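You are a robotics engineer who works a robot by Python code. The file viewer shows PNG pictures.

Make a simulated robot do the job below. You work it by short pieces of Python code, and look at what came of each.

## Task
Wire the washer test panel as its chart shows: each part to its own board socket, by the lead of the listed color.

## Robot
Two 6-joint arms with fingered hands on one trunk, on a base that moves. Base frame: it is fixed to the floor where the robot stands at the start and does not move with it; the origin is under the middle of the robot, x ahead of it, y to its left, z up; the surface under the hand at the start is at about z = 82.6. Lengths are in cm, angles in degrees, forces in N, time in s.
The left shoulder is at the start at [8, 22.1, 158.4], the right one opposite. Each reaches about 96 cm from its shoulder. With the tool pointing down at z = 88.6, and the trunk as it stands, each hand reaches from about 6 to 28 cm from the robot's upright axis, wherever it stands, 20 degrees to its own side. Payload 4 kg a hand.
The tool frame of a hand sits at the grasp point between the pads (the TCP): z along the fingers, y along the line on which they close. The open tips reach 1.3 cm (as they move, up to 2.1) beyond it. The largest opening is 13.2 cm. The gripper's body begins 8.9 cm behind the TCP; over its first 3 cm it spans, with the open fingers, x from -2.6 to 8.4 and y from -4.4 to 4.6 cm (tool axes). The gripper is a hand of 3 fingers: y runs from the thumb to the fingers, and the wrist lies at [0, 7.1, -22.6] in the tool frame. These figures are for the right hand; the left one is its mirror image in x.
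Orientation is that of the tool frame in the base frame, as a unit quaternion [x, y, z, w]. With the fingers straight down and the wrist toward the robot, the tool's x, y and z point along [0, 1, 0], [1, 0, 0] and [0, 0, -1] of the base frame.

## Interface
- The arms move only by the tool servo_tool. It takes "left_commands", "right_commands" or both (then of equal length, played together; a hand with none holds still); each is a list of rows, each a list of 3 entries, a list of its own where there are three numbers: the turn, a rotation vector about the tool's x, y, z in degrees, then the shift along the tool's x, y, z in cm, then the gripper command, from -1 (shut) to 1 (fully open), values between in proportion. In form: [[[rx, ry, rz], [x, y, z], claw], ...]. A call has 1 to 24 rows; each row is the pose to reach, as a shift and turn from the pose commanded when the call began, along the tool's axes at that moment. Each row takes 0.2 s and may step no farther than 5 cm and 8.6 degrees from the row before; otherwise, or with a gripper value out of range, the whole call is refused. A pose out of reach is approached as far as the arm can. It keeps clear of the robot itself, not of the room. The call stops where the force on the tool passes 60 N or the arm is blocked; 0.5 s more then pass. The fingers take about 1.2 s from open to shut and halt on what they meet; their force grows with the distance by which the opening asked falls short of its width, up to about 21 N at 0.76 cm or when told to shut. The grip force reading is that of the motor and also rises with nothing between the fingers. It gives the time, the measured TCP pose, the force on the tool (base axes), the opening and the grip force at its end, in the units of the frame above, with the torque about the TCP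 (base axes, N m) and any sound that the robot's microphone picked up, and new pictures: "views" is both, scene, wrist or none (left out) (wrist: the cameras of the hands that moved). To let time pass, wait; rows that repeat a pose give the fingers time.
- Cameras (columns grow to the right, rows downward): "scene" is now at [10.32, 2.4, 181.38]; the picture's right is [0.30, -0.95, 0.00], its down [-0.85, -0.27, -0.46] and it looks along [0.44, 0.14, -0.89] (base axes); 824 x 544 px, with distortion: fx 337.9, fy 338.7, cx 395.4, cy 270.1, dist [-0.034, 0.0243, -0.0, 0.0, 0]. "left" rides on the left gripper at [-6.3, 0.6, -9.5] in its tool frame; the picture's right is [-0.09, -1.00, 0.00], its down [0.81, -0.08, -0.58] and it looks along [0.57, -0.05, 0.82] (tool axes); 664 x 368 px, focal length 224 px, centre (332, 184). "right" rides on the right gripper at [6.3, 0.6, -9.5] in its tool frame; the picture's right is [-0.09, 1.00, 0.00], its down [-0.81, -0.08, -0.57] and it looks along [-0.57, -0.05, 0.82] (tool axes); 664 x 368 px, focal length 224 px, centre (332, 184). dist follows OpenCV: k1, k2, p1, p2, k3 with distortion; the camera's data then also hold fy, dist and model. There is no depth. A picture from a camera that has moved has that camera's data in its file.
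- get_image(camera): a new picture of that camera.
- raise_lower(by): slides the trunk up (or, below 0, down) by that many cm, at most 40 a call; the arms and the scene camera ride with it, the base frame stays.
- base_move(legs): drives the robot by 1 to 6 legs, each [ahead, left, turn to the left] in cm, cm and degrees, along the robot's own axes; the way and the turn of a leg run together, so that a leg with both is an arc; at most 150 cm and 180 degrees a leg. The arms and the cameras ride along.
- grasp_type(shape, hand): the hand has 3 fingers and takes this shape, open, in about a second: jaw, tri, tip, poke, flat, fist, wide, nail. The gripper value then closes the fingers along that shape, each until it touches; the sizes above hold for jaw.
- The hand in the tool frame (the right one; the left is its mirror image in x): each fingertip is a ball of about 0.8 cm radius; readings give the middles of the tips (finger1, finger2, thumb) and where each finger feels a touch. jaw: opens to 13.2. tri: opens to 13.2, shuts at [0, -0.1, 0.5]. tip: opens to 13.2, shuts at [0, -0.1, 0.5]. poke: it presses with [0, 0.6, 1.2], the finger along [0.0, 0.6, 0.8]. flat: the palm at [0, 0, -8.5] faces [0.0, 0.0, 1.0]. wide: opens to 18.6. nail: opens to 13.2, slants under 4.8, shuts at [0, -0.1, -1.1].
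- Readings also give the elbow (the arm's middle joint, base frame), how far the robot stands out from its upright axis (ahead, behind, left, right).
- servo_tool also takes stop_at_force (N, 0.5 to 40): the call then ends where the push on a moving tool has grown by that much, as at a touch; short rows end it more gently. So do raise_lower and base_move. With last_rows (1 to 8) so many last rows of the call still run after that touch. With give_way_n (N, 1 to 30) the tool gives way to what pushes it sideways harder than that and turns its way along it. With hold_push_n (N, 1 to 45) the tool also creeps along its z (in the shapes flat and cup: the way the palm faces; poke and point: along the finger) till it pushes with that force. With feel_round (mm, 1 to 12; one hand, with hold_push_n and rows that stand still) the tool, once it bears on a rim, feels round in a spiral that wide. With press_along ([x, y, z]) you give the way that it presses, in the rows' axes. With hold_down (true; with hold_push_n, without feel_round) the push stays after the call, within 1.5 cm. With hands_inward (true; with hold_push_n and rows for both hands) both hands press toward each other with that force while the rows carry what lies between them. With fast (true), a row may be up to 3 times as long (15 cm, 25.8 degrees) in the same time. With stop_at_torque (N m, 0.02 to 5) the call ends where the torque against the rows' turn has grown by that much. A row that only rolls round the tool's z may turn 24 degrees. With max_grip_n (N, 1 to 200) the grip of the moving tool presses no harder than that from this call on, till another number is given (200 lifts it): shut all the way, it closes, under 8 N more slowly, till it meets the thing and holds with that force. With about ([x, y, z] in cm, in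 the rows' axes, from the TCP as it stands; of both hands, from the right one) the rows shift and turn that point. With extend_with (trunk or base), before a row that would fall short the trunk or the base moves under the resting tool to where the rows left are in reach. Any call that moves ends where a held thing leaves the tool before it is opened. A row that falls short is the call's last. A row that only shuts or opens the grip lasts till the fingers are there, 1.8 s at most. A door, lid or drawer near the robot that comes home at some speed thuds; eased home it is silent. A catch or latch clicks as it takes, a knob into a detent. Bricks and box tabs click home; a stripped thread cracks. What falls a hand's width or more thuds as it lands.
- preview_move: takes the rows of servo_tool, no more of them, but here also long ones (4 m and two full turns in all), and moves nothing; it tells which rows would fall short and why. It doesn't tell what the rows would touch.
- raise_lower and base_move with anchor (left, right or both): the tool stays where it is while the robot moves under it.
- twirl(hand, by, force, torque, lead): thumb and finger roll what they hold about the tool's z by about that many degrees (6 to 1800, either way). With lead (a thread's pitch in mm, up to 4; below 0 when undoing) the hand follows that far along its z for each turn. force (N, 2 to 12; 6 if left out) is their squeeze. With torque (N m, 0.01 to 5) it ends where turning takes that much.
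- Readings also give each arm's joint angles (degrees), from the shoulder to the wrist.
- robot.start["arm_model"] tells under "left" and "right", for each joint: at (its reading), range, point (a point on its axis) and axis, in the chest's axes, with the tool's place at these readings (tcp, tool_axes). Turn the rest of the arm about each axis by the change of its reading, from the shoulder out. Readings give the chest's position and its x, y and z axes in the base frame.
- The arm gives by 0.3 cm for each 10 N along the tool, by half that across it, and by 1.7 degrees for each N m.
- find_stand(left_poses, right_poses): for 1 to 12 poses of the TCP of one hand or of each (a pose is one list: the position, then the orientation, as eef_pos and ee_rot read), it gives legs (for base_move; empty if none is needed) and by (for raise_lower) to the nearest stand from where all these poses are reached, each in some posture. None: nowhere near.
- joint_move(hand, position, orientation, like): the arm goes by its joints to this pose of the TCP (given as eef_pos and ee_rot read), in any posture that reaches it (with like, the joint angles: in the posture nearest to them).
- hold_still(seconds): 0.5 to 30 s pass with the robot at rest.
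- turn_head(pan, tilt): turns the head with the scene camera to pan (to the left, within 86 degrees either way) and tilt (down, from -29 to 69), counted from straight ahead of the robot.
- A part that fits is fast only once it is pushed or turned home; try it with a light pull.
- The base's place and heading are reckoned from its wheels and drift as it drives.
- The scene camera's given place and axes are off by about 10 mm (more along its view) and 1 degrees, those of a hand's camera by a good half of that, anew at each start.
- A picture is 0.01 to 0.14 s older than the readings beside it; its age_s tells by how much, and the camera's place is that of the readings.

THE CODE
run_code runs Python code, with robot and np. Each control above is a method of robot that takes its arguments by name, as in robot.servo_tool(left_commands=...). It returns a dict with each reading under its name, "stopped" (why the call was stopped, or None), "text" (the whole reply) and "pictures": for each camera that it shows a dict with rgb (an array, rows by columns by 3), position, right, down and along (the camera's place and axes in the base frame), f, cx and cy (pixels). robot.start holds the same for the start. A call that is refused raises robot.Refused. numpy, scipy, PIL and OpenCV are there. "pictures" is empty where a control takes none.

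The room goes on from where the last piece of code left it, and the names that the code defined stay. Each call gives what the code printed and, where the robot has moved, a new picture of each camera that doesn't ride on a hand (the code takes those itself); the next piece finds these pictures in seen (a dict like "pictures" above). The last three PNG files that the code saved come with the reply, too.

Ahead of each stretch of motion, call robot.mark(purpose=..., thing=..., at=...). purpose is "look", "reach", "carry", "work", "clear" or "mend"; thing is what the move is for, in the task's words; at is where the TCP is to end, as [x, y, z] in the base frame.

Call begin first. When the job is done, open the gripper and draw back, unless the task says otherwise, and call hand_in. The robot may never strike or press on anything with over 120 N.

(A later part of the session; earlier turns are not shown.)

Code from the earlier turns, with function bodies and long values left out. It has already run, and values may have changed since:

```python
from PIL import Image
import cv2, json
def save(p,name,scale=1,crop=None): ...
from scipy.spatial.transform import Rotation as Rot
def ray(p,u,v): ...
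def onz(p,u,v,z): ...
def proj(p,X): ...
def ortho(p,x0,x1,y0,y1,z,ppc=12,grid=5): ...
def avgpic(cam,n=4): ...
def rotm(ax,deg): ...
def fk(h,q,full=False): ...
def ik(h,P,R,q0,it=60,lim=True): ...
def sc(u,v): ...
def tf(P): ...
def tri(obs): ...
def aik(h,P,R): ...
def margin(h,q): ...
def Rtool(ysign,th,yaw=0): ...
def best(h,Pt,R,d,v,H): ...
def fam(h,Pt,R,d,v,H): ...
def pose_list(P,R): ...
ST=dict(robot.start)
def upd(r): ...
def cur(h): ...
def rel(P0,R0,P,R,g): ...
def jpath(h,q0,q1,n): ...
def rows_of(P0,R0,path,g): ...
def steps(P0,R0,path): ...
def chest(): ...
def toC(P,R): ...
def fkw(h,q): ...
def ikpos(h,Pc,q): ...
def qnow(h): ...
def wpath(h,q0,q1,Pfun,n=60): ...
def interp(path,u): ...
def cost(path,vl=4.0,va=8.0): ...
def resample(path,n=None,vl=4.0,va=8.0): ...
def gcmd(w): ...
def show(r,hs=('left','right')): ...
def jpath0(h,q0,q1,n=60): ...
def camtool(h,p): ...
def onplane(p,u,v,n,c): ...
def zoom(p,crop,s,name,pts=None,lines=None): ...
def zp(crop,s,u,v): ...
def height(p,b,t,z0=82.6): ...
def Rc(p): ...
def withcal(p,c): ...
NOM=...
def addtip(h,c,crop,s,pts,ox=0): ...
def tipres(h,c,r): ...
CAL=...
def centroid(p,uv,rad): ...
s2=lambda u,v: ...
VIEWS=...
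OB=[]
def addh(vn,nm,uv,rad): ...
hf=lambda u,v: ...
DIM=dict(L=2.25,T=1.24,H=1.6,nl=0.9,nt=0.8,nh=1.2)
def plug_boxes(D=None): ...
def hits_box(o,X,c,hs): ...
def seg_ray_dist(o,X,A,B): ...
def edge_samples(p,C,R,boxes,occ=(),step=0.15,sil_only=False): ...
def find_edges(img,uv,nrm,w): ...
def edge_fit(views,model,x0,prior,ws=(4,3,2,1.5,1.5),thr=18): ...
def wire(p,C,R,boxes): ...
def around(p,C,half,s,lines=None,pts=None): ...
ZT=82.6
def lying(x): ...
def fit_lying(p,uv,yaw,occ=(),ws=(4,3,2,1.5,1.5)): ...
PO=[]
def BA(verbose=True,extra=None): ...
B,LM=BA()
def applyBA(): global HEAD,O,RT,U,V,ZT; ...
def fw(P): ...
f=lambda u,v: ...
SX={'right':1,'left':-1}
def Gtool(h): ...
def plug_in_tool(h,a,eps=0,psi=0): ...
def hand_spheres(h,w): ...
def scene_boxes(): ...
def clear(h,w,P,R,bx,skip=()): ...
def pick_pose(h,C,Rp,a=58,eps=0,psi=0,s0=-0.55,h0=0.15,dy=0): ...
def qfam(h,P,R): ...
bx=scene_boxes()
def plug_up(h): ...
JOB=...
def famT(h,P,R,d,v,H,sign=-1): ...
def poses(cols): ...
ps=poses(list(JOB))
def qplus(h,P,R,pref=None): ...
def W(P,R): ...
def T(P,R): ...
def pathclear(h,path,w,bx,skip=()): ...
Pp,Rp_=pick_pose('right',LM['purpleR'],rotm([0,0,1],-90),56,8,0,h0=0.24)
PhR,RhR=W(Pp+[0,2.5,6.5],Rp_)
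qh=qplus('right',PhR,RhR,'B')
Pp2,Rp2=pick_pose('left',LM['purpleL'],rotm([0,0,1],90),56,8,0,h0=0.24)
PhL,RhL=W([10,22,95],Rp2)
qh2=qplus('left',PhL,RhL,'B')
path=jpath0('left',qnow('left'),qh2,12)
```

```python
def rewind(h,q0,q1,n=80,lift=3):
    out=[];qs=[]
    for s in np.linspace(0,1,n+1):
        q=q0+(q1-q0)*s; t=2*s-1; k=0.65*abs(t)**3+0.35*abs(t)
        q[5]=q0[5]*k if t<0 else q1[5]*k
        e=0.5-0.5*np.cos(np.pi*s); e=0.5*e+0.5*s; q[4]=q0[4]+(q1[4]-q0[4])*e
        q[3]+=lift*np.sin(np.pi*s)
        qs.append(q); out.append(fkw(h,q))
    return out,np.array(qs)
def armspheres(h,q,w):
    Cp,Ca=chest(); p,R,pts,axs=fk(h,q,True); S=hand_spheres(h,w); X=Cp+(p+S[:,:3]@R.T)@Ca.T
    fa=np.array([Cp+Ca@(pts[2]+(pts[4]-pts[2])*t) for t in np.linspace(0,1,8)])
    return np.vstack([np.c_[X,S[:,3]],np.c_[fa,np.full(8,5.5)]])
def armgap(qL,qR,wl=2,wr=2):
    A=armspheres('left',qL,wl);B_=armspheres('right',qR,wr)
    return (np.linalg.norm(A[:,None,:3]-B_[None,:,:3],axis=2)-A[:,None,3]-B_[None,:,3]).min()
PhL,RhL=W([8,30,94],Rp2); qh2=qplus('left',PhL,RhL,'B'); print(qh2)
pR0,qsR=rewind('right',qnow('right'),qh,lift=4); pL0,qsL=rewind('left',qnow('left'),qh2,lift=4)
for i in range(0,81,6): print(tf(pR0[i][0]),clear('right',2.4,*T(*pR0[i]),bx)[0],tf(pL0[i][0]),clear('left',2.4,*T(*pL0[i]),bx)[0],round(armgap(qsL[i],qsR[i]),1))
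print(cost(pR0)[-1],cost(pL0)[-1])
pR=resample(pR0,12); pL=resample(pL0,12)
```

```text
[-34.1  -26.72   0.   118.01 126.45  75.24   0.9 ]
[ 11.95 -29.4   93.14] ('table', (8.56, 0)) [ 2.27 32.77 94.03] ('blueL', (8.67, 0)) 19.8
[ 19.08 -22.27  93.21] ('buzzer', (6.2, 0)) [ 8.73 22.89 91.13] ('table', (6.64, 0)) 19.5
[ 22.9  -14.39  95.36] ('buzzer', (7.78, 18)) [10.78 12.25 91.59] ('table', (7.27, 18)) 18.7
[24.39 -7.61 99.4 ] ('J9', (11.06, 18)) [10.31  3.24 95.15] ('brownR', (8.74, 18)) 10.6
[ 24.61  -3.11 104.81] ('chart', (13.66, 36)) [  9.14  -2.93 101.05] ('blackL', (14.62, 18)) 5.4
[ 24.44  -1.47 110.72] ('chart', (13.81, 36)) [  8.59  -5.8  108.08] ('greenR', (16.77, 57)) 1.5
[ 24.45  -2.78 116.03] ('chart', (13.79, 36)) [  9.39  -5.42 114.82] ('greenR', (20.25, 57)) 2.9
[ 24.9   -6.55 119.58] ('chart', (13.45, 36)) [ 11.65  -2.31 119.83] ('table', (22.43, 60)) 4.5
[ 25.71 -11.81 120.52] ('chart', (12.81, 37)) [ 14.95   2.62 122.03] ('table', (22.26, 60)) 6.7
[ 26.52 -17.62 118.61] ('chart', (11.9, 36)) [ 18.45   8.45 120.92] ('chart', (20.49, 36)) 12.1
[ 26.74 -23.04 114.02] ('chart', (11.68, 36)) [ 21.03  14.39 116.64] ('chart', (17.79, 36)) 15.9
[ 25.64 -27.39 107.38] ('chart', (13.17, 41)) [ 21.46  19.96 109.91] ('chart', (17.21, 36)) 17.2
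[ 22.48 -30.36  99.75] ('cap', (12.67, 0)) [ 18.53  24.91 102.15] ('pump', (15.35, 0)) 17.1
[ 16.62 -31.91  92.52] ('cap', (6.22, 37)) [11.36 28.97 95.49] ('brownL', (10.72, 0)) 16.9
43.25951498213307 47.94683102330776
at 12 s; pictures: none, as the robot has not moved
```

```python
def rewind(h,q0,q1,n=100,lift=3,yaw=0,sc_=0.42):
    out=[];qs=[]
    for s in np.linspace(0,1,n+1):
        q=q0+(q1-q0)*s; t=(s-sc_)/(sc_ if s<sc_ else 1-sc_); k=0.55*abs(t)**3+0.45*abs(t)
        q[5]=q0[5]*k if t<0 else q1[5]*k
        q[3]+=lift*np.sin(np.pi*s); q[0]+=yaw*np.sin(np.pi*s)
        qs.append(q); out.append(fkw(h,q))
    return out,np.array(qs)
pR0,qsR=rewind('right',qnow('right'),qh,lift=4,yaw=3); pL0,qsL=rewind('left',qnow('left'),qh2,lift=5,yaw=13)
print(min(armgap(a,b) for a,b in zip(qsL[::3],qsR[::3])),min(c[1] for c in pathclear('right',pR0[::3],2.4,bx)),min(c[1] for c in pathclear('left',pL0[::3],6,bx)),cost(pR0)[-1],cost(pL0)[-1])
pR=resample(pR0,48); pL=resample(pL0,48)
def run2(pl=None,pr=None,gl=None,gr=None,views='none',check=True,**kw):
    a={}
    if pl is not None: a['left_commands']=rows_of(*cur('left'),pl,gl)
    if pr is not None: a['right_commands']=rows_of(*cur('right'),pr,gr)
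    if check:
        pv=robot.preview_move(**a)['text']
        if not pv.startswith('every row'): raise RuntimeError(pv)
    return upd(robot.servo_tool(views=views,**a,**kw))
robot.mark(purpose='reach',thing='purple lead',at=list(PhR))
r=run2(pL[:24],pR[:24],[gcmd(w) for w in np.r_[np.linspace(12,1.6,10),[1.6]*14]],gcmd(1.7)); show(r)
print(qsL[50].round(0),qsR[50].round(0))
if r['left_joint angles'][5]>0 and r['right_joint angles'][5]>0:
    r=run2(pL[24:],pR[24:],gcmd(1.6),gcmd(1.7),views='wrist'); show(r)
    for h in('left','right'):
        ct=camtool(h,r['pictures'][h]); print(h,[ct[k].round(4).tolist() for k in('position','right','down','along')])
    R3=avgpic('right'); L3=avgpic('left'); save(R3,'r.png',2); save(L3,'l.png',2)
    print(R3['position'],r['pictures']['right']['position'],L3['position'],r['pictures']['left']['position'])
```

```text
3.3660405594496043 (5.71, 0) (5.22, 0) 42.204839620002204 45.91092350094033
Traceback (most recent call last):
  File "code30", line 22, in <module>
    r=run2(pL[:24],pR[:24],[gcmd(w) for w in np.r_[np.linspace(12,1.6,10),[1.6]*14]],gcmd(1.7)); show(r)
  File "code30", line 19, in run2
    if not pv.startswith('every row'): raise RuntimeError(pv)
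                                       ^^^^^^^^^^^^^^^^^^^^^^
RuntimeError: left hand would fall short: row 22, 23 (row 22: the arm can't take that pose from this posture; short by 1.4 cm and 6.0 degrees; another posture of the arm reaches the last pose; with extend_with the robot looks for a place from which the rows are in reach)
left fingertips at the last pose, as now bent (base frame): [[58.0, 10.5, 121.6], [58.7, 11.8, 123.5], [72.1, 12.3, 116.9]]
right fingertips at the last pose, as now bent (base frame): [[70.6, 1.6, 119.4], [70.1, 0.0, 121.1], [72.8, -1.9, 118.4]]
at 12 s; pictures: scene
```

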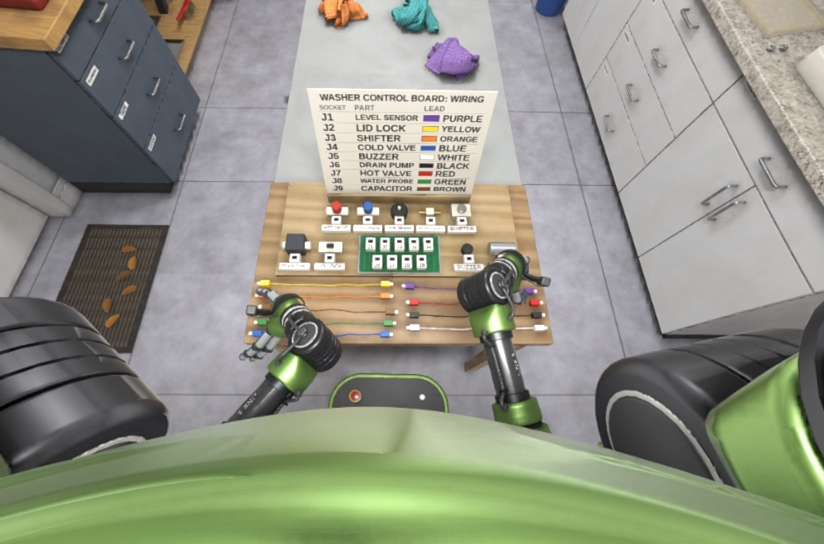

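```python
def smooth(x,k=9):
    xp=np.r_[2*x[0]-x[k:0:-1],x,2*x[-1]-x[-2:-k-2:-1]]; w=np.hanning(2*k+1); return np.convolve(xp,w/w.sum(),'valid')
def rewind(h,q0,q1,n=100,lift=3,yaw=0):
    s=np.linspace(0,1,n+1); K=[0,0.27,0.45,0.72,1]
    q5=smooth(np.interp(s,K,q0[4]+(q1[4]-q0[4])*np.array([0,0.3,0.3,0.72,1])),5)
    q6=smooth(np.interp(s,K,[q0[5],-20,20,30,q1[5]]),5)
    q7=smooth(np.interp(s,K,q0[6]+(q1[6]-q0[6])*np.array([0,0.25,0.55,0.8,1])),5)
    qs=q0+(q1-q0)*s[:,None]; qs[:,4]=q5; qs[:,5]=q6; qs[:,6]=q7; qs[:,3]+=lift*np.sin(np.pi*s); qs[:,0]+=yaw*np.sin(np.pi*s)
    return [fkw(h,q) for q in qs],qs
pR0,qsR=rewind('right',qnow('right'),qh,lift=4,yaw=3); pL0,qsL=rewind('left',qnow('left'),qh2,lift=5,yaw=13)
gap=min(armgap(a,b) for a,b in zip(qsL[::3],qsR[::3])); c1=min(c[1] for c in pathclear('right',pR0[::3],2.4,bx)); c2=min(c[1] for c in pathclear('left',pL0[::3],6,bx))
print(gap,c1,c2,cost(pR0)[-1],cost(pL0)[-1])
pR=resample(pR0,48); pL=resample(pL0,48)
assert gap>2 and c1[0]>3 and c2[0]>3
robot.mark(purpose='reach',thing='purple lead',at=list(PhR))
r=run2(pL[:24],pR[:24],[gcmd(w) for w in np.r_[np.linspace(12,1.6,10),[1.6]*14]],gcmd(1.7)); show(r)
print(qsL[50].round(0),qsR[50].round(0))
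if r['left_joint angles'][5]>0 and r['right_joint angles'][5]>0:
    r=run2(pL[24:],pR[24:],gcmd(1.6),gcmd(1.7),views='wrist'); show(r)
    for h in('left','right'):
        ct=camtool(h,r['pictures'][h]); print(h,[ct[k].round(4).tolist() for k in('position','right','down','along')])
    R3=avgpic('right'); L3=avgpic('left'); save(R3,'r.png',2); save(L3,'l.png',2)
    print(R3['position'],r['pictures']['right']['position'],L3['position'],r['pictures']['left']['position'])
```

```text
3.847491680877495 (5.11, 36) (4.25, 0) 41.965396812791624 45.816809259729766
Traceback (most recent call last):
  File "code31", line 17, in <module>
    r=run2(pL[:24],pR[:24],[gcmd(w) for w in np.r_[np.linspace(12,1.6,10),[1.6]*14]],gcmd(1.7)); show(r)
  File "code30", line 19, in run2
    if not pv.startswith('every row'): raise RuntimeError(pv)
                                       ^^^^^^^^^^^^^^^^^^^^^^
RuntimeError: left hand would fall short: row 18, 19, 20 (row 18: the arm can't take that pose from this posture; short by 0.5 cm and 1.0 degrees; another posture of the arm reaches the last pose; with extend_with the robot looks for a place from which the rows are in reach)
left fingertips at the last pose, as now bent (base frame): [[55.0, 12.0, 125.0], [55.0, 13.5, 126.8], [69.8, 14.1, 124.7]]
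right fingertips at the last pose, as now bent (base frame): [[67.5, 1.5, 124.3], [66.3, 0.2, 126.0], [69.5, -2.3, 124.6]]
at 12 s; pictures: scene
```

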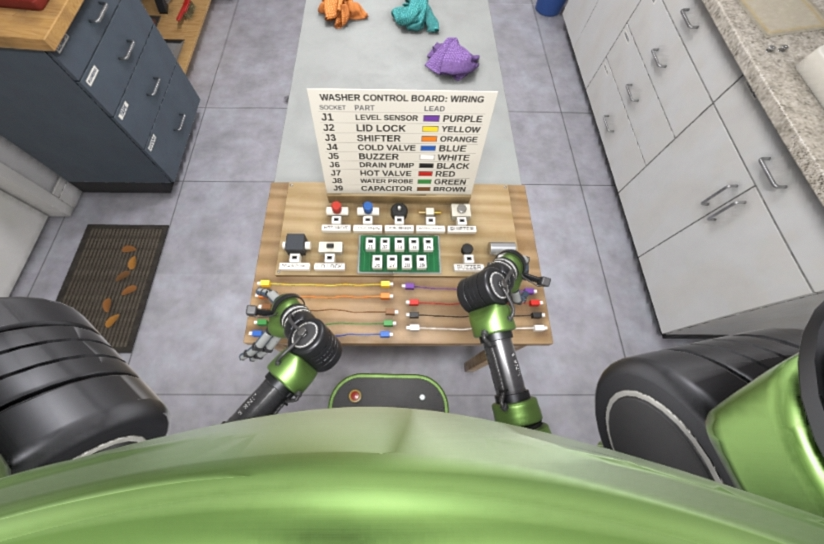

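```python
import re
def pv_ok(pv,n):
    if pv.startswith('every row'): return True
    for m in re.finditer(r'would fall short: row ([\d, ]+) \(row \d+: ([^;]*); short by ([\d.]+) cm and ([\d.]+) degrees',pv):
        rows=[int(x) for x in m.group(1).split(',')]
        if n in rows or len(rows)>4 or float(m.group(3))>1.0 or float(m.group(4))>4 or "can't take that pose" not in m.group(2): return False
    return 'would fall short' in pv
def run2(pl=None,pr=None,gl=None,gr=None,views='none',check=True,**kw):
    a={}
    if pl is not None: a['left_commands']=rows_of(*cur('left'),pl,gl)
    if pr is not None: a['right_commands']=rows_of(*cur('right'),pr,gr)
    if check:
        pv=robot.preview_move(**a)['text']
        if not pv_ok(pv,len(pl if pl is not None else pr)): raise RuntimeError(pv)
    return upd(robot.servo_tool(views=views,**a,**kw))
robot.mark(purpose='reach',thing='purple lead',at=list(PhR))
r=run2(pL[:24],pR[:24],[gcmd(w) for w in np.r_[np.linspace(12,1.6,10),[1.6]*14]],gcmd(1.7)); show(r)
print(qsL[50].round(0),qsR[50].round(0))
if r['left_joint angles'][5]>0 and r['right_joint angles'][5]>0:
    r=run2(pL[24:],pR[24:],gcmd(1.6),gcmd(1.7),views='wrist'); show(r)
    for h in('left','right'):
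        ct=camtool(h,r['pictures'][h]); print(h,[ct[k].round(4).tolist() for k in('position','right','down','along')])
    R3=avgpic('right'); L3=avgpic('left'); save(R3,'r.png',2); save(L3,'l.png',2)
    print(R3['position'],r['pictures']['right']['position'],L3['position'],r['pictures']['left']['position'])
```

```text
t 16.9 stopped None
left TCP(table) [ 14.34   0.32 110.21] F [-0.5, 0.9, 0.2] w 1.55 gf 0.1 q [-24.6, -33.2, 0.0, 126.6, -16.4, -1.4, -82.8] tips [[-1.17, 1.64, 0.47], [1.22, 1.6, 0.53], [-0.06, -1.66, 0.41]]
right TCP(table) [ 25.01  -3.87 113.67] F [0.0, 0.4, -0.2] w 1.6 gf 0.0 q [-9.3, -23.4, 0.0, 119.6, 9.2, 3.0, -98.6] tips [[1.13, 1.68, 0.61], [-1.19, 1.71, 0.55], [-0.02, -1.82, 0.38]]
   left hand out of reach, approached as far as the arm can : row 18 (row 18: the arm can't take that pose from this posture; short by 0.6 cm and 2.0 degrees)
   left joints allow a turn about the tool's z of : [0.0, 0.0]
   right joints allow a turn about the tool's z of : [320.0, -170.0]
[-22. -31.   0. 126.  10.  22. -62.] [ -9. -22.   0. 118.  16.  22. -67.]
at 17 s; pictures: scene
```

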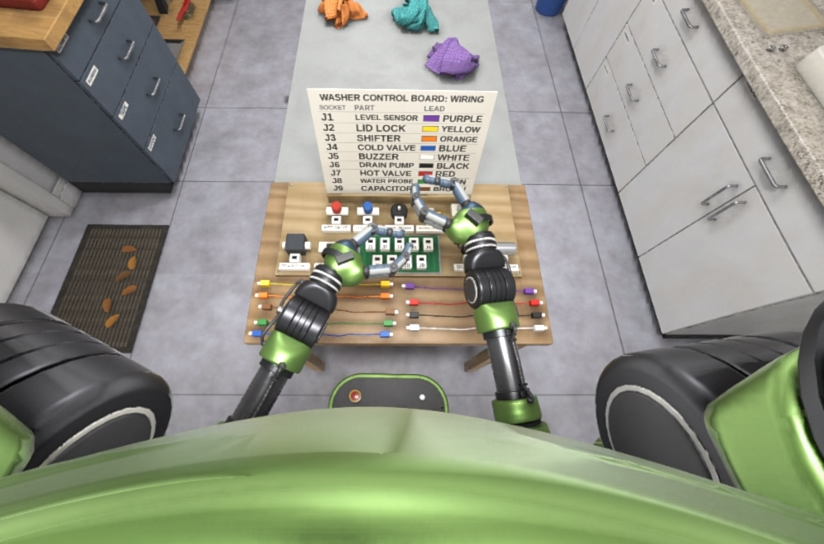

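```python
def jpathfix(h,qs):
    """joint path -> poses; the model's small error at the start is faded out"""
    P0,R0=cur(h); p,R=fkw(h,qs[0]); dP=P0-p; dR=Rot.from_matrix(R0@R.T).as_rotvec(); out=[]
    for i,q in enumerate(qs):
        k=1-i/(len(qs)-1); p,R=fkw(h,q); out.append((p+k*dP,Rot.from_rotvec(k*dR).as_matrix()@R))
    return out
for h in('left','right'):
    P0,R0_=cur(h); p,R=fkw(h,np.array(ST[h+'_joint angles'])); print(h,P0-p,Rot.from_matrix(R0_@R.T).as_rotvec(degrees=True))
def finish(h,q1,n=60):
    q0=np.array(ST[h+'_joint angles']); s=np.linspace(0,1,n+1); qs=q0+(q1-q0)*s[:,None]
    qs[:,4]=q0[4]+(q1[4]-q0[4])*smooth(np.interp(s,[0,0.12,1],[0,0,1]),3)
    qs[:,5]=smooth(np.interp(s,[0,0.14,0.55,1],[q0[5],22,32,q1[5]]),3)
    return jpathfix(h,qs),qs
pR0,qsR=finish('right',qh); pL0,qsL=finish('left',qh2)
print(min(armgap(a,b) for a,b in zip(qsL[::3],qsR[::3])),min(c[1] for c in pathclear('right',pR0[::3],2.4,bx)),min(c[1] for c in pathclear('left',pL0[::3],2,bx)),cost(pR0)[-1],cost(pL0)[-1])
pR=resample(pR0,24); pL=resample(pL0,24)
print(robot.preview_move(left_commands=rows_of(*cur('left'),pL,0),right_commands=rows_of(*cur('right'),pR,0))['text'])
La=avgpic('left',2); Ra=avgpic('right',2); Image.fromarray(np.vstack([La['rgb'],Ra['rgb']])).resize((996,1104),Image.LANCZOS).save('a.png')
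```

```text
left [ 0.55  0.05 -0.21] [0.05 0.16 0.03]
right [ 0.42  0.04 -0.24] [-0.23  0.18 -0.06]
3.6854449766134176 (5.35, 36) (9.4, 0) 26.13297975886385 29.232343015515642
every row is in reach
left fingertips at the last pose, as now bent (base frame): [[63.7, 41.4, 95.0], [62.6, 40.5, 93.1], [65.9, 39.3, 93.4]]
right fingertips at the last pose, as now bent (base frame): [[52.6, -22.8, 91.5], [52.2, -21.4, 89.5], [55.8, -22.0, 89.8]]
at 17 s; pictures: scene, a.png
```

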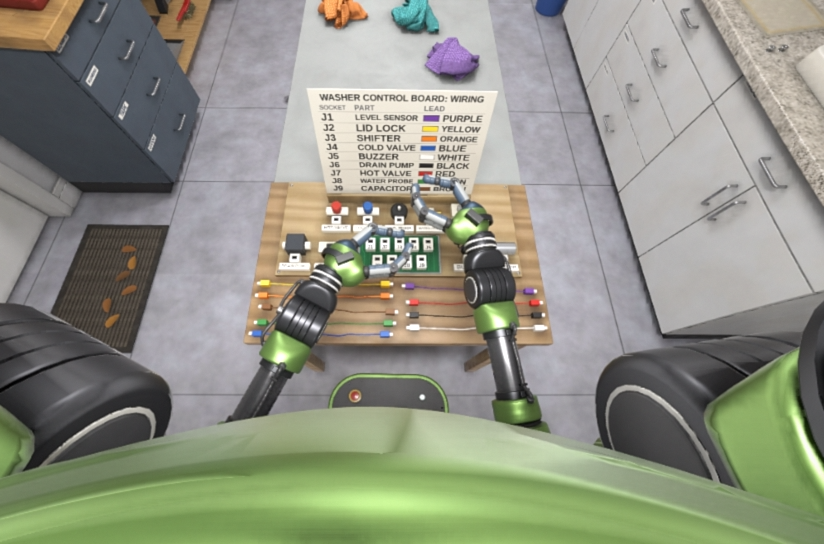

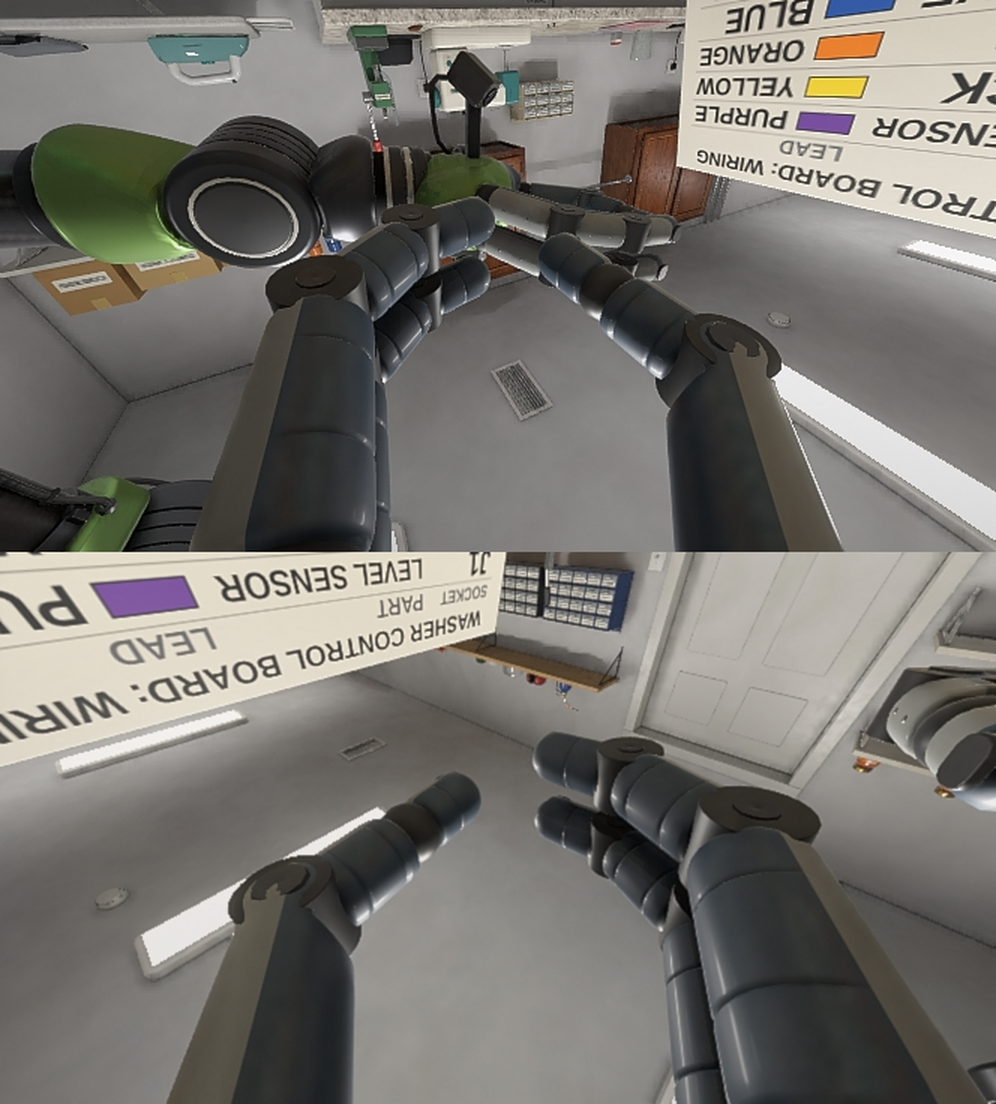

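```python
KIN=[]
def upd(r):
    for k,v in r.items():
        if k not in('pictures','text'): ST[k]=v
    if 'left_joint angles' in r:
        for h in('left','right'): KIN.append((h,np.array(r[h+'_joint angles']),*toC(*cur(h))))
    return r
def pv_ok(pv,n): return pv.startswith('every row')
upd(ST.copy())
r=run2(pL,pR,gcmd(1.6),gcmd(1.7),views='wrist',fast=True); show(r)
for h in('left','right'):
    ct=camtool(h,r['pictures'][h]); print(h,[ct[k].round(4).tolist() for k in('position','right','down','along')])
R3=avgpic('right'); L3=avgpic('left'); save(R3,'r.png',2); save(L3,'l.png',2)
print(R3['position'],r['pictures']['right']['position'],L3['position'],r['pictures']['left']['position'])
print(tf(PhR),tf(PhL))
```

```text
t 22.3 stopped None
left TCP(table) [ 7.88 29.77 93.77] F [-1.4, 0.6, -0.4] w 1.55 gf 0.1 q [-35.8, -26.8, 0.0, 117.8, 125.8, 76.3, 2.0] tips [[-1.17, 1.64, 0.47], [1.22, 1.6, 0.53], [-0.06, -1.66, 0.41]]
right TCP(table) [ 14.16 -31.82  90.21] F [0.0, 0.0, 0.5] w 1.6 gf 0.1 q [-11.1, -21.5, 0.0, 108.9, 132.5, 53.2, -13.4] tips [[1.13, 1.68, 0.61], [-1.19, 1.71, 0.55], [-0.02, -1.82, 0.38]]
   left joints allow a turn about the tool's z of : [80.0, -90.0]
   right joints allow a turn about the tool's z of : [120.0, -100.0]
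left [[-6.2912, 0.4634, -9.4312], [-0.0942, -0.9955, 0.0005], [0.8156, -0.0775, -0.5734], [0.5709, -0.0536, 0.8193]]
right [[6.4698, 0.7705, -9.5152], [-0.095, 0.9954, 0.0004], [-0.8139, -0.0775, -0.5759], [-0.5732, -0.055, 0.8176]]
[ 56.01 -17.28 100.85] [ 56.01 -17.28 100.85] [ 63.82  35.11 104.13] [ 63.82  35.11 104.13]
[ 14.01 -32.1   90.51] [ 8. 30. 94.]
at 22 s; pictures: scene, r.png, l.png
```

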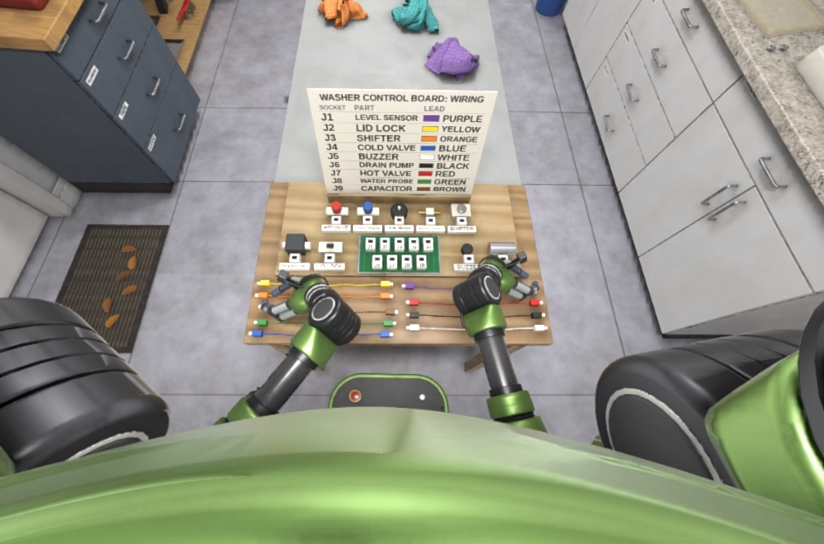

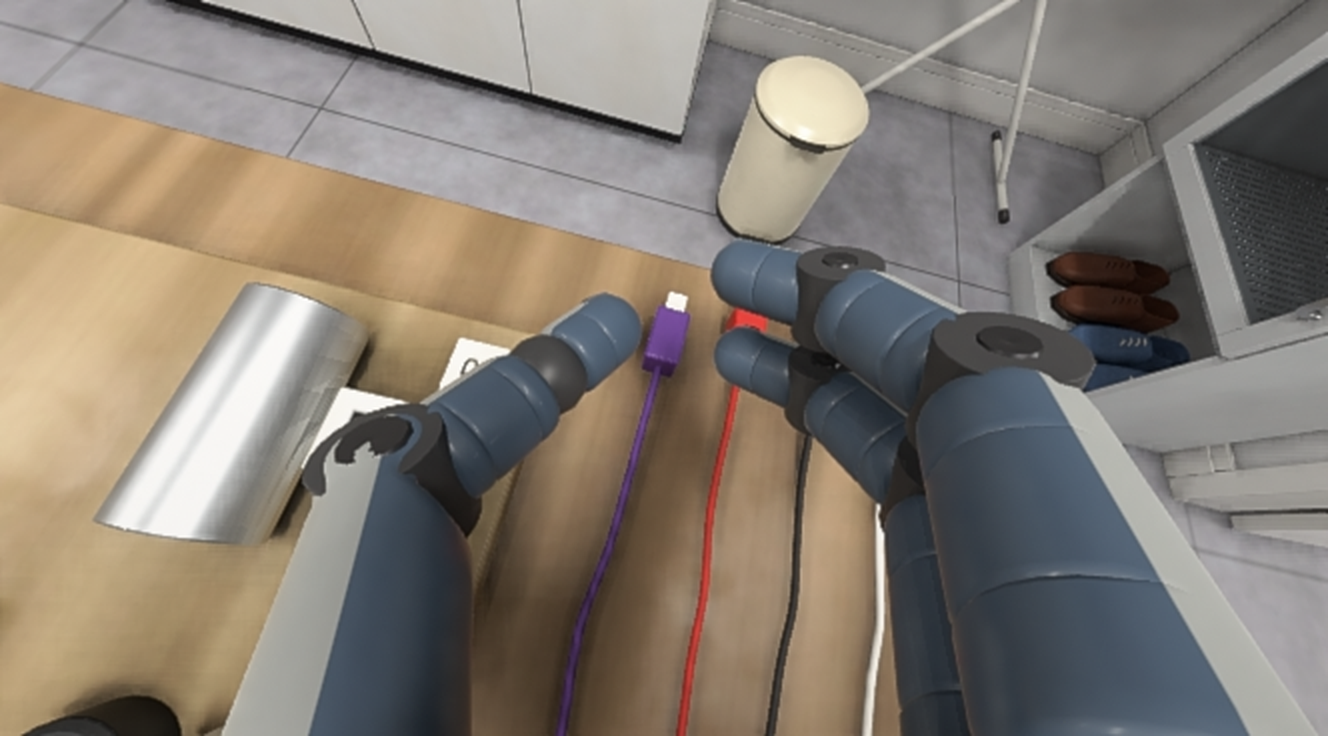

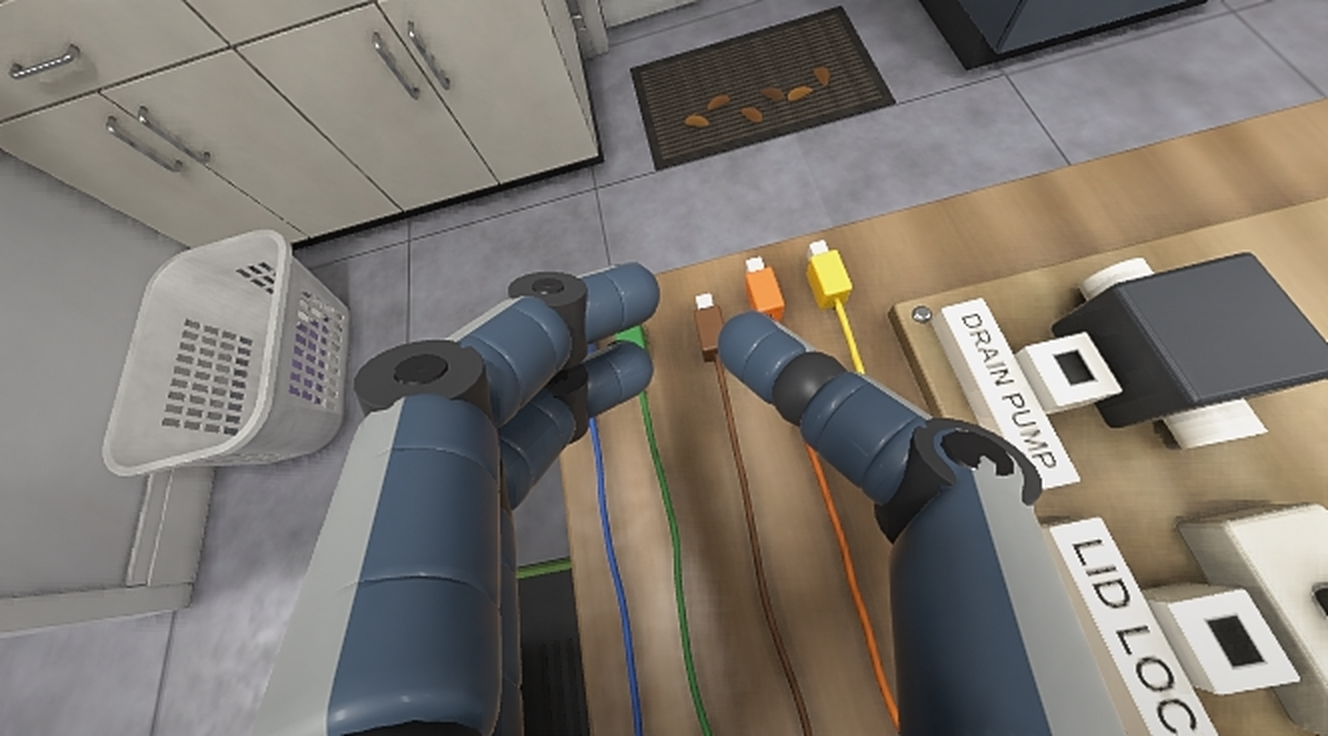

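```python
for h in NOM:
    M=Rc(NOM[h]); NOM[h]['right'],NOM[h]['down'],NOM[h]['along']=M.T
def mount(h,pic,P,R,cal=True):
    q=dict(pic); n=NOM[h]; q['position']=P+R@n['position']
    for k in('right','down','along'): q[k]=R@n[k]
    return withcal(q,CAL[h]) if cal else q
def setpose(h,P,R): ST[h+'_eef_pos']=list(P); ST[h+'_ee_rot']=list(Rot.from_matrix(R).as_quat())
def look(h,n=3):
    """averaged picture; the believed TCP pose becomes the mean of reading and camera data"""
    p=avgpic(h,n); Rt=Rc(p)@Rc(NOM[h]).T; Pt=p['position']-Rt@NOM[h]['position']; P,R=cur(h)
    if ST.get('_fused_'+h)!=ST['t']:
        setpose(h,(P+Pt)/2,Rot.from_matrix([R,Rt]).mean().as_matrix()); ST['_fused_'+h]=ST['t']
    p['raw']=mount(h,p,*cur(h),cal=False); q=mount(h,p,*cur(h)); q['tcp']=cur(h); q['hand']=h; q['tips']=np.array(ST[h+'_fingertips']); q['w']=ST[h+'_gripper_width']
    return q
def fingers_occ(h,P,R,tips,w,grow=0.12):
    k=w-2.4; out=[]
    for i,t in enumerate(tips):
        t=np.array(t)
        if i<2: dy=t[1]-2.03; c=[t,(t[0],3.33+dy*0.64,-1.3-dy*0.12),(t[0],4.5+dy*0.2,-4.4-dy*0.12),(t[0],3.2,-9.5)]
        else: dy=-t[1]-2.16; c=[t,(0,-3.25-dy*0.74,-1.3),(0,-5.0-dy*0.2,-4.3),(0,-3.3,-9.5)]
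        c=[P+R@np.array(x,float) for x in c]
        out+=[(c[0],c[1],0.87+grow),(c[1],c[2],1.0+grow),(c[2],c[3],1.2+grow)]
    return out
def occ_of(p,grow=0.12): return fingers_occ(p['hand'],*p['tcp'],p['tips'],p['w'],grow)
R3=look('right'); L3=look('left')
VIEWS['R3']=('right',2,R3['raw']); VIEWS['L3']=('left',2,L3['raw'])
addh('L3','pump',hf(1074,368),18); addh('L3','lid',hf(1236,640),25)
tiles=[]
for vn,p,k in(('R3',R3,'purpleR'),('L3',L3,'orangeL'),('L3',L3,'yellowL'),('L3',L3,'brownL')):
    x,info=fit_lying(p,proj(p,fw(LM[k]))[0],HEAD+(90 if k[-1]=='L' else -90),occ_of(p)); C,R=lying(x)
    print(k,tf(C),LM[k],x[2]-HEAD,info['med']); PO.append((vn,k,proj(p,C)[0])); tiles.append(around(p,C,30,5,wire(p,C,R,plug_boxes())))
a=zoom(L3,(290,120,410,210),6,None,pts=proj(L3,L3['tcp'][0]+L3['tips']@L3['tcp'][1].T)); b=zoom(R3,(270,110,390,200),6,None,pts=proj(R3,R3['tcp'][0]+R3['tips']@R3['tcp'][1].T))
Image.fromarray(np.hstack(tiles)).save('a.png'); Image.fromarray(np.hstack([a,b])).save('b.png')
Image.fromarray(np.hstack([zoom(L3,(435,135,575,255),5,None),zoom(L3,(515,248,664,368),5,None)])).save('c.png')
```

```text
purpleR [ 14.02 -34.89  83.03] [ 13.85 -35.23  83.03] -92.48244588623268 0.33372094642715877
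orangeL [12.48 36.32 83.03] [12.4  36.3  83.03] 90.77503165197365 0.28682257614415657
yellowL [15.79 36.25 83.03] [15.84 36.32 83.03] 89.97360431239379 0.298325617779431
brownL [ 9.32 34.99 83.03] [ 9.25 34.93 83.03] 88.51061163251012 0.17029307254189488
at 22 s; pictures: a.png, b.png, c.png
```

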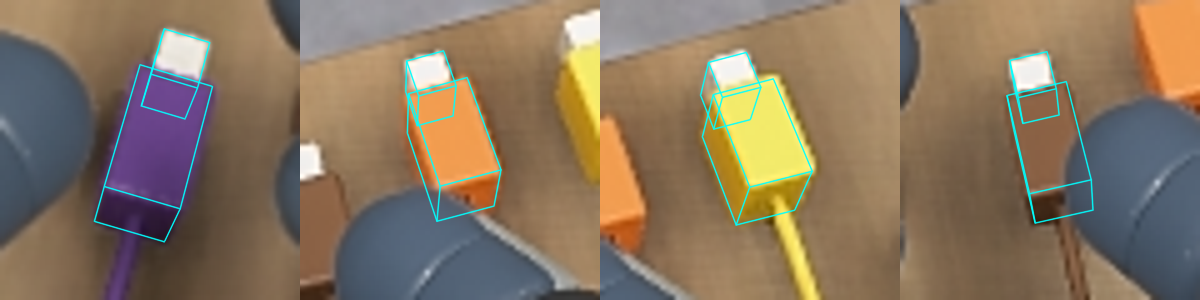

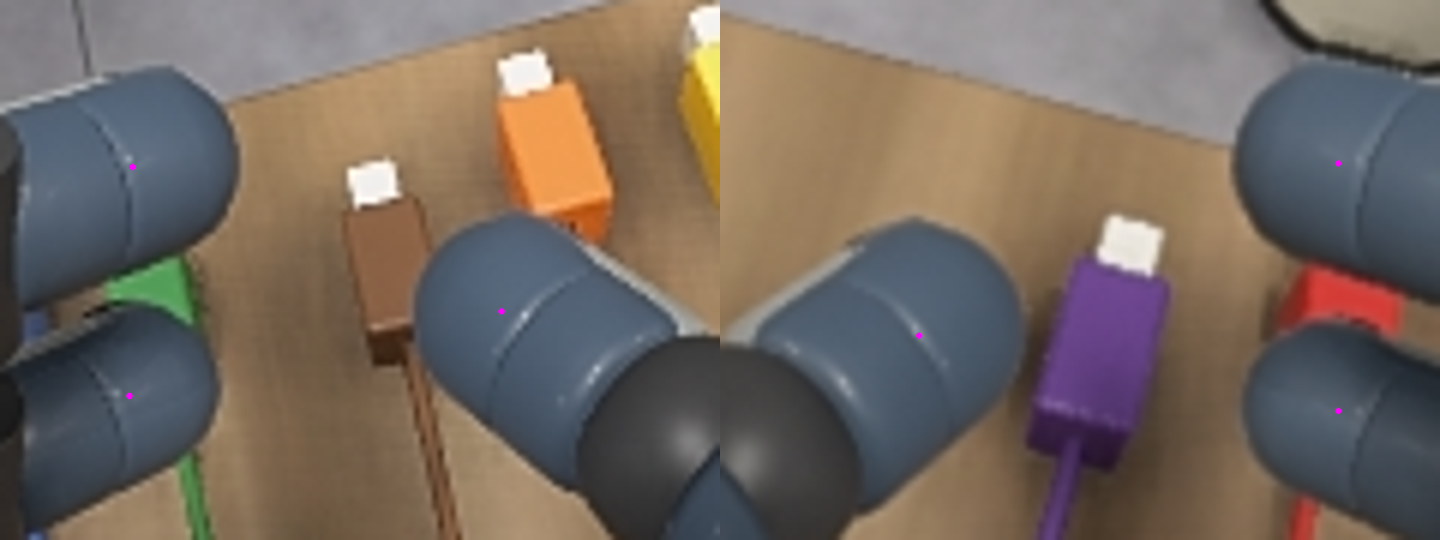

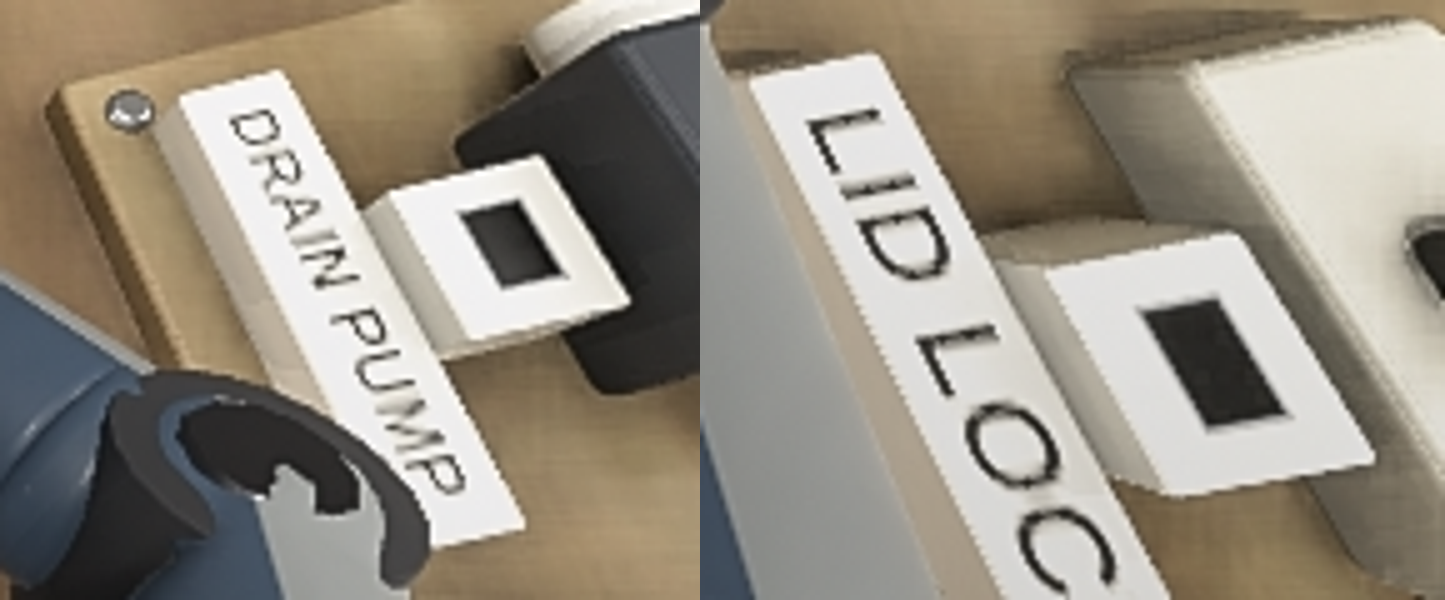

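```python
tl=L3['tips']; tr=R3['tips']
addtip('left',[-1.2,1.62,0.5],(290,120),6,[(205,92),(230,122),(240,160),(232,200),(205,240)])
addtip('left',[1.2,1.62,0.5],(290,120),6,[(192,322),(212,352),(219,385),(210,418),(185,452)])
addtip('left',[-0.02,-1.72,0.41],(290,120),6,[(465,230),(432,265),(414,310),(422,352),(450,395)])
addtip('right',[1.19,1.68,0.55],(270,110),6,[(1268,85),(1243,120),(1234,160),(1244,200),(1275,238)],720)
addtip('right',[-1.2,1.69,0.53],(270,110),6,[(1275,345),(1250,378),(1242,410),(1252,442),(1280,470)],720)
addtip('right',[-0.02,-1.8,0.4],(270,110),6,[(965,237),(1005,275),(1023,318),(1015,362),(990,398)],720)
OB.append(('L3','pFL',np.array(zp((435,135),5,64,86))))
B,LM=BA(); applyBA()
for n in('purpleR','purpleL','J1','level','pump','lid','yellowL'): print(n,LM[n])
# plug sizes from the closest views
def cal(vn): h,st,p=VIEWS[vn]; return withcal(p,CAL[h]+B['v'+vn])
items=[('R3','purpleR'),('L3','yellowL'),('R2','purpleR'),('R2','redR'),('R2','blackR'),('L2','blueL'),('L2','greenL'),('L2','brownL'),('L2','orangeL')]
x0=[DIM[k] for k in('L','T','H','nl','nt','nh')]
for vn,k in items: x0+=[*fw(LM[k])[:2],HEAD+(90 if k[-1]=='L' else -90)]
def mdl(x,i):
    D=dict(zip(('L','T','H','nl','nt','nh'),x[:6])); y=x[6+3*i:9+3*i]; return np.array([y[0],y[1],ZT+D['H']/2]),rotm([0,0,1],y[2]),plug_boxes(D)
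x,info=edge_fit([(cal(vn),()) for vn,k in items],mdl,x0,np.array([0.2]*6+[0.3,0.3,5]*len(items)),ws=(2,1.5,1.5,1.2))
print(x[:6],info['sd'][:6],info['med'])
```

```text
right [-0.31  0.52  0.68 -0.53 -0.27 -0.58] +- [0.04 0.05 0.07 0.17 0.15 0.16]
left [-0.46  0.14 -0.03 -0.56 -0.2   0.51] +- [0.05 0.06 0.08 0.21 0.19 0.16]
scene [ 0.3   0.69 -0.31 -0.99  0.56 -1.38] +- [0.42 0.45 0.19 0.27 0.24 0.15]
st1 [ 48.74  13.12 -14.7    0.05] +- [0.1  0.12 0.21 0.07]
st2 [ 48.94  13.05 -14.96  -0.  ] +- [0.07 0.09 0.18 0.  ]
z [82.17 85.42 85.5  83.12] +- [0.09 0.17 0.09 0.11]
r [0.83] +- [0.02]
L1 rms 0.22 [ 0.02  0.02 -0.   -0.04  0.02  0.09]
L2 rms 0.14 [ 0.   -0.02 -0.02  0.03  0.01 -0.04]
L3 rms 0.11 [-0.01  0.    0.   -0.01 -0.01 -0.04]
R0 rms 0.17 [-0.01 -0.02  0.01  0.04 -0.04  0.01]
R1 rms 0.16 [ 0.01  0.01  0.   -0.04  0.02 -0.09]
R2 rms 0.09 [-0.01  0.08  0.   -0.11 -0.02  0.06]
R3 rms 0.25 [ 0.06 -0.09 -0.    0.1   0.08  0.  ]
S1 rms 0.13 [ 0.01  0.02 -0.04 -0.04  0.01 -0.04]
S2 rms 0.13 [-0.01 -0.01  0.04  0.02  0.01  0.02]
purpleR [ 13.84 -35.16  82.97]
purpleL [15.09 -2.73 82.97]
J1 [27.56  8.02 85.42]
level [34.44 -0.01 85.5 ]
pump [22.48 28.49 85.5 ]
lid [22.41 18.99 85.5 ]
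yellowL [15.79 36.23 82.97]
[2.31 1.34 1.67 0.92 0.77 1.13] [0.01 0.01 0.02 0.01 0.01 0.04] 0.12408177151828177
at 22 s; pictures: none, as the robot has not moved
```

```python
DIM.update(L=2.3,T=1.33,H=1.66,nl=0.92,nt=0.78,nh=1.16)
def line(h,P1,R1,n=None,vl=4.0,va=8.0,via=()):
    pts=[cur(h)]+list(via)+[(np.array(P1),R1)]; return resample(pts,n,vl,va)
def ease(h,P1,R1,n,via=()):
    pts=[cur(h)]+list(via)+[(np.array(P1),R1)]; c=cost(pts); t=np.linspace(0,1,n+1)[1:]; s=0.5*t+0.5*(0.5-0.5*np.cos(np.pi*t))
    return [interp(pts,np.interp(x*c[-1],c,np.arange(len(pts)))) for x in s]
def run1(h,path,g,**kw): return run2(pl=path,gl=g,**kw) if h=='left' else run2(pr=path,gr=g,**kw)
def see_lying(h,name,C0=None,yaw=None,save_as='a.png'):
    p=look(h); yaw=HEAD-90*SX[h] if yaw is None else yaw
    x,info=fit_lying(p,proj(p,fw(LM[name]) if C0 is None else C0)[0],yaw,occ_of(p),ws=(7,5,3,2,1.5,1.5)); C,R=lying(x)
    print(name,'at',tf(C),'yaw',round(x[2]-HEAD,1),'fit',round(info['med'],2),info['n'])
    if save_as: Image.fromarray(np.hstack([zoom(p,(172,24,492,344),2,None),around(p,C,53,6,wire(p,C,R,plug_boxes()))[:640].repeat(1,0) if False else cv2.resize(around(p,C,53,6,wire(p,C,R,plug_boxes())),(640,640))])).save(save_as)
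    return p,C,R
p,C,Rp=see_lying('right','purpleR')
Rp=rotm([0,0,1],HEAD-90.5)
GP=dict(a=56,eps=8,psi=0,s0=-0.55,h0=0.2)
Pg,Rg=pick_pose('right',C,Rp,**GP)
Ppre=Pg+np.array([0,0,2.0])-0.8*Rp[:,0]
r=run1('right',ease('right',Ppre,Rg,5),gcmd(1.7)); show(r,['right']); print(tf(Ppre))
R4,C,Rp=see_lying('right','purpleR',C)
```

```text
purpleR at [ 13.91 -34.95  83.  ] yaw -92.2 fit 0.19 92
t 23.8 stopped None
right TCP(table) [ 13.86 -33.83  86.11] F [-0.1, -0.5, 0.2] w 1.6 gf 0.0 q [-7.1, -20.3, 0.0, 100.8, 129.3, 46.0, -9.1] tips [[1.13, 1.68, 0.61], [-1.19, 1.71, 0.55], [-0.02, -1.82, 0.38]]
   right joints allow a turn about the tool's z of : [130.0, -120.0]
[ 14.07 -33.53  85.93]
purpleR at [ 13.76 -35.1   83.  ] yaw -91.7 fit 0.19 119
at 24 s; pictures: scene, a.png
```

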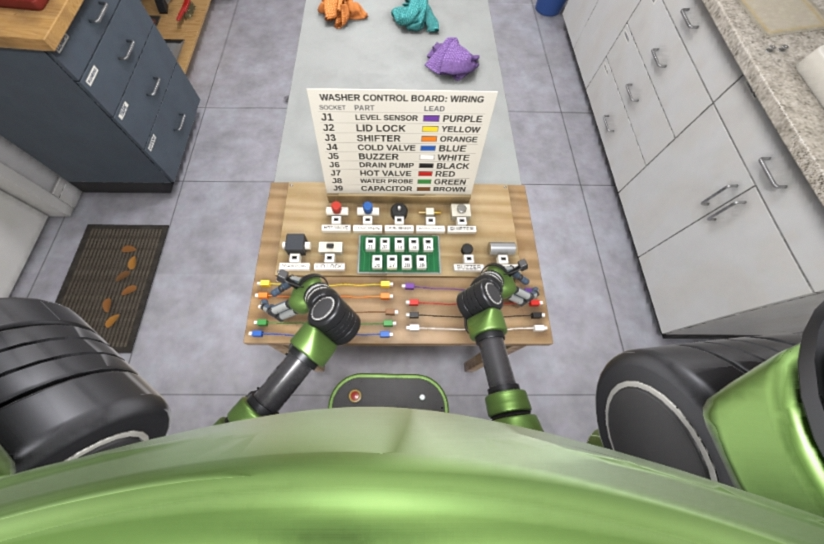

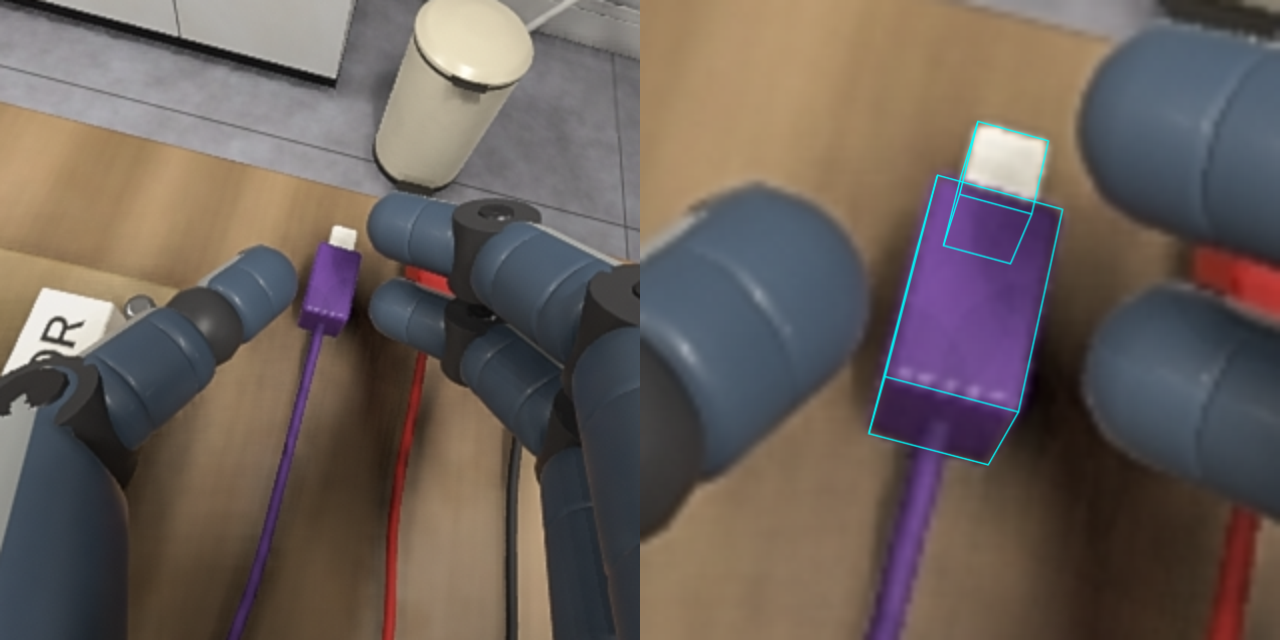

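```python
def run2(pl=None,pr=None,gl=None,gr=None,views='none',check=True,gain=0.25,**kw):
    a={}; bel={h:cur(h) for h in('left','right')}
    if pl is not None: a['left_commands']=rows_of(*bel['left'],pl,gl)
    if pr is not None: a['right_commands']=rows_of(*bel['right'],pr,gr)
    if check:
        pv=robot.preview_move(**a)['text']
        if not pv.startswith('every row'): raise RuntimeError(pv)
    r=upd(robot.servo_tool(views=views,**a,**kw))
    odd=r['stopped'] is not None or any('out of reach' in k for k in r) or 'hold_push_n' in kw or 'give_way_n' in kw
    for h,pth in(('left',pl),('right',pr)):
        RD[h]=cur(h)
        if pth is not None and odd: continue
        P,R=bel[h] if pth is None else pth[-1]; Pm,Rm=RD[h]; k=gain if pth is not None else 0.0
        if np.linalg.norm(Pm-P)>0.8: print('!! pose off',h,Pm-P); continue
        setpose(h,P+k*(Pm-P),Rot.from_matrix([R,Rm]).mean([1-k,k+1e-9]).as_matrix()); ST['_fused_'+h]=ST['t']
    return r
RD={}
Rp=rotm([0,0,1],HEAD-91.2)
Pg,Rg=pick_pose('right',C,Rp,**GP)
S=hand_spheres('right',1.6); print('open tips above table',(Pg+S[[0,18,36],:3]@Rg.T)[:,2]-ZT-0.8)
path=line('right',Pg+[0,0,0.6],Rg,4)+[(Pg+[0,0,0.6-0.1*i],Rg) for i in range(1,13)]
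r=run1('right',path,gcmd(1.7),stop_at_force=2); show(r,['right']); print(r['text'][:300]); print(tf(Pg))
R5,C5,_=see_lying('right','purpleR',C)
P,R=cur('right'); print('tips z',(P+R5['tips']@R.T)[:,2])
```

```text
open tips above table [0.09 2.02 0.35]
t 27.1 stopped stopped in row 14 (right hand): the force on the tool changed by as much as was asked; the commanded pose now lies on the row's line, as far along as the tool got
right TCP(table) [ 13.97 -34.34  83.71] F [0.6, -0.2, 0.8] w 1.59 gf 0.1 q [-6.0, -18.7, 0.0, 95.5, 126.4, 43.7, -5.2] tips [[1.13, 1.68, 0.61], [-1.19, 1.65, 0.51], [-0.07, -1.69, 0.35]]
   right_touch : [None, [-1.61, 1.61, 1.5], None]
   right joints allow a turn about the tool's z of : [130.0, -130.0]
   stopped in row 14 (right hand) : the force on the tool changed by as much as was asked; the commanded pose now lies on the row's line, as far along as the tool got
t: 27.1
left_eef_pos: [64.51, 39.67, 93.7]
left_ee_rot: [-0.402, 0.784, 0.319, 0.349]
left_contact_force: [0.1, -0.3, -0.3]
left_ft_torque: [0.0, 0.04, -0.02]
left_gripper_width: 1.55
left_gripper_force: 0.1
left_shape: jaw
left_fingertips: [[-1.17, 1.64, 0.47], [1.22, 1.6, 0.53], [-0.06, -1.66, 0.4
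[ 13.93 -34.48  83.93]
purpleR at [ 13.84 -35.07  83.  ] yaw -92.9 fit 0.24 100
tips z [84.7  82.89 83.15]
at 27 s; pictures: scene, a.png
```

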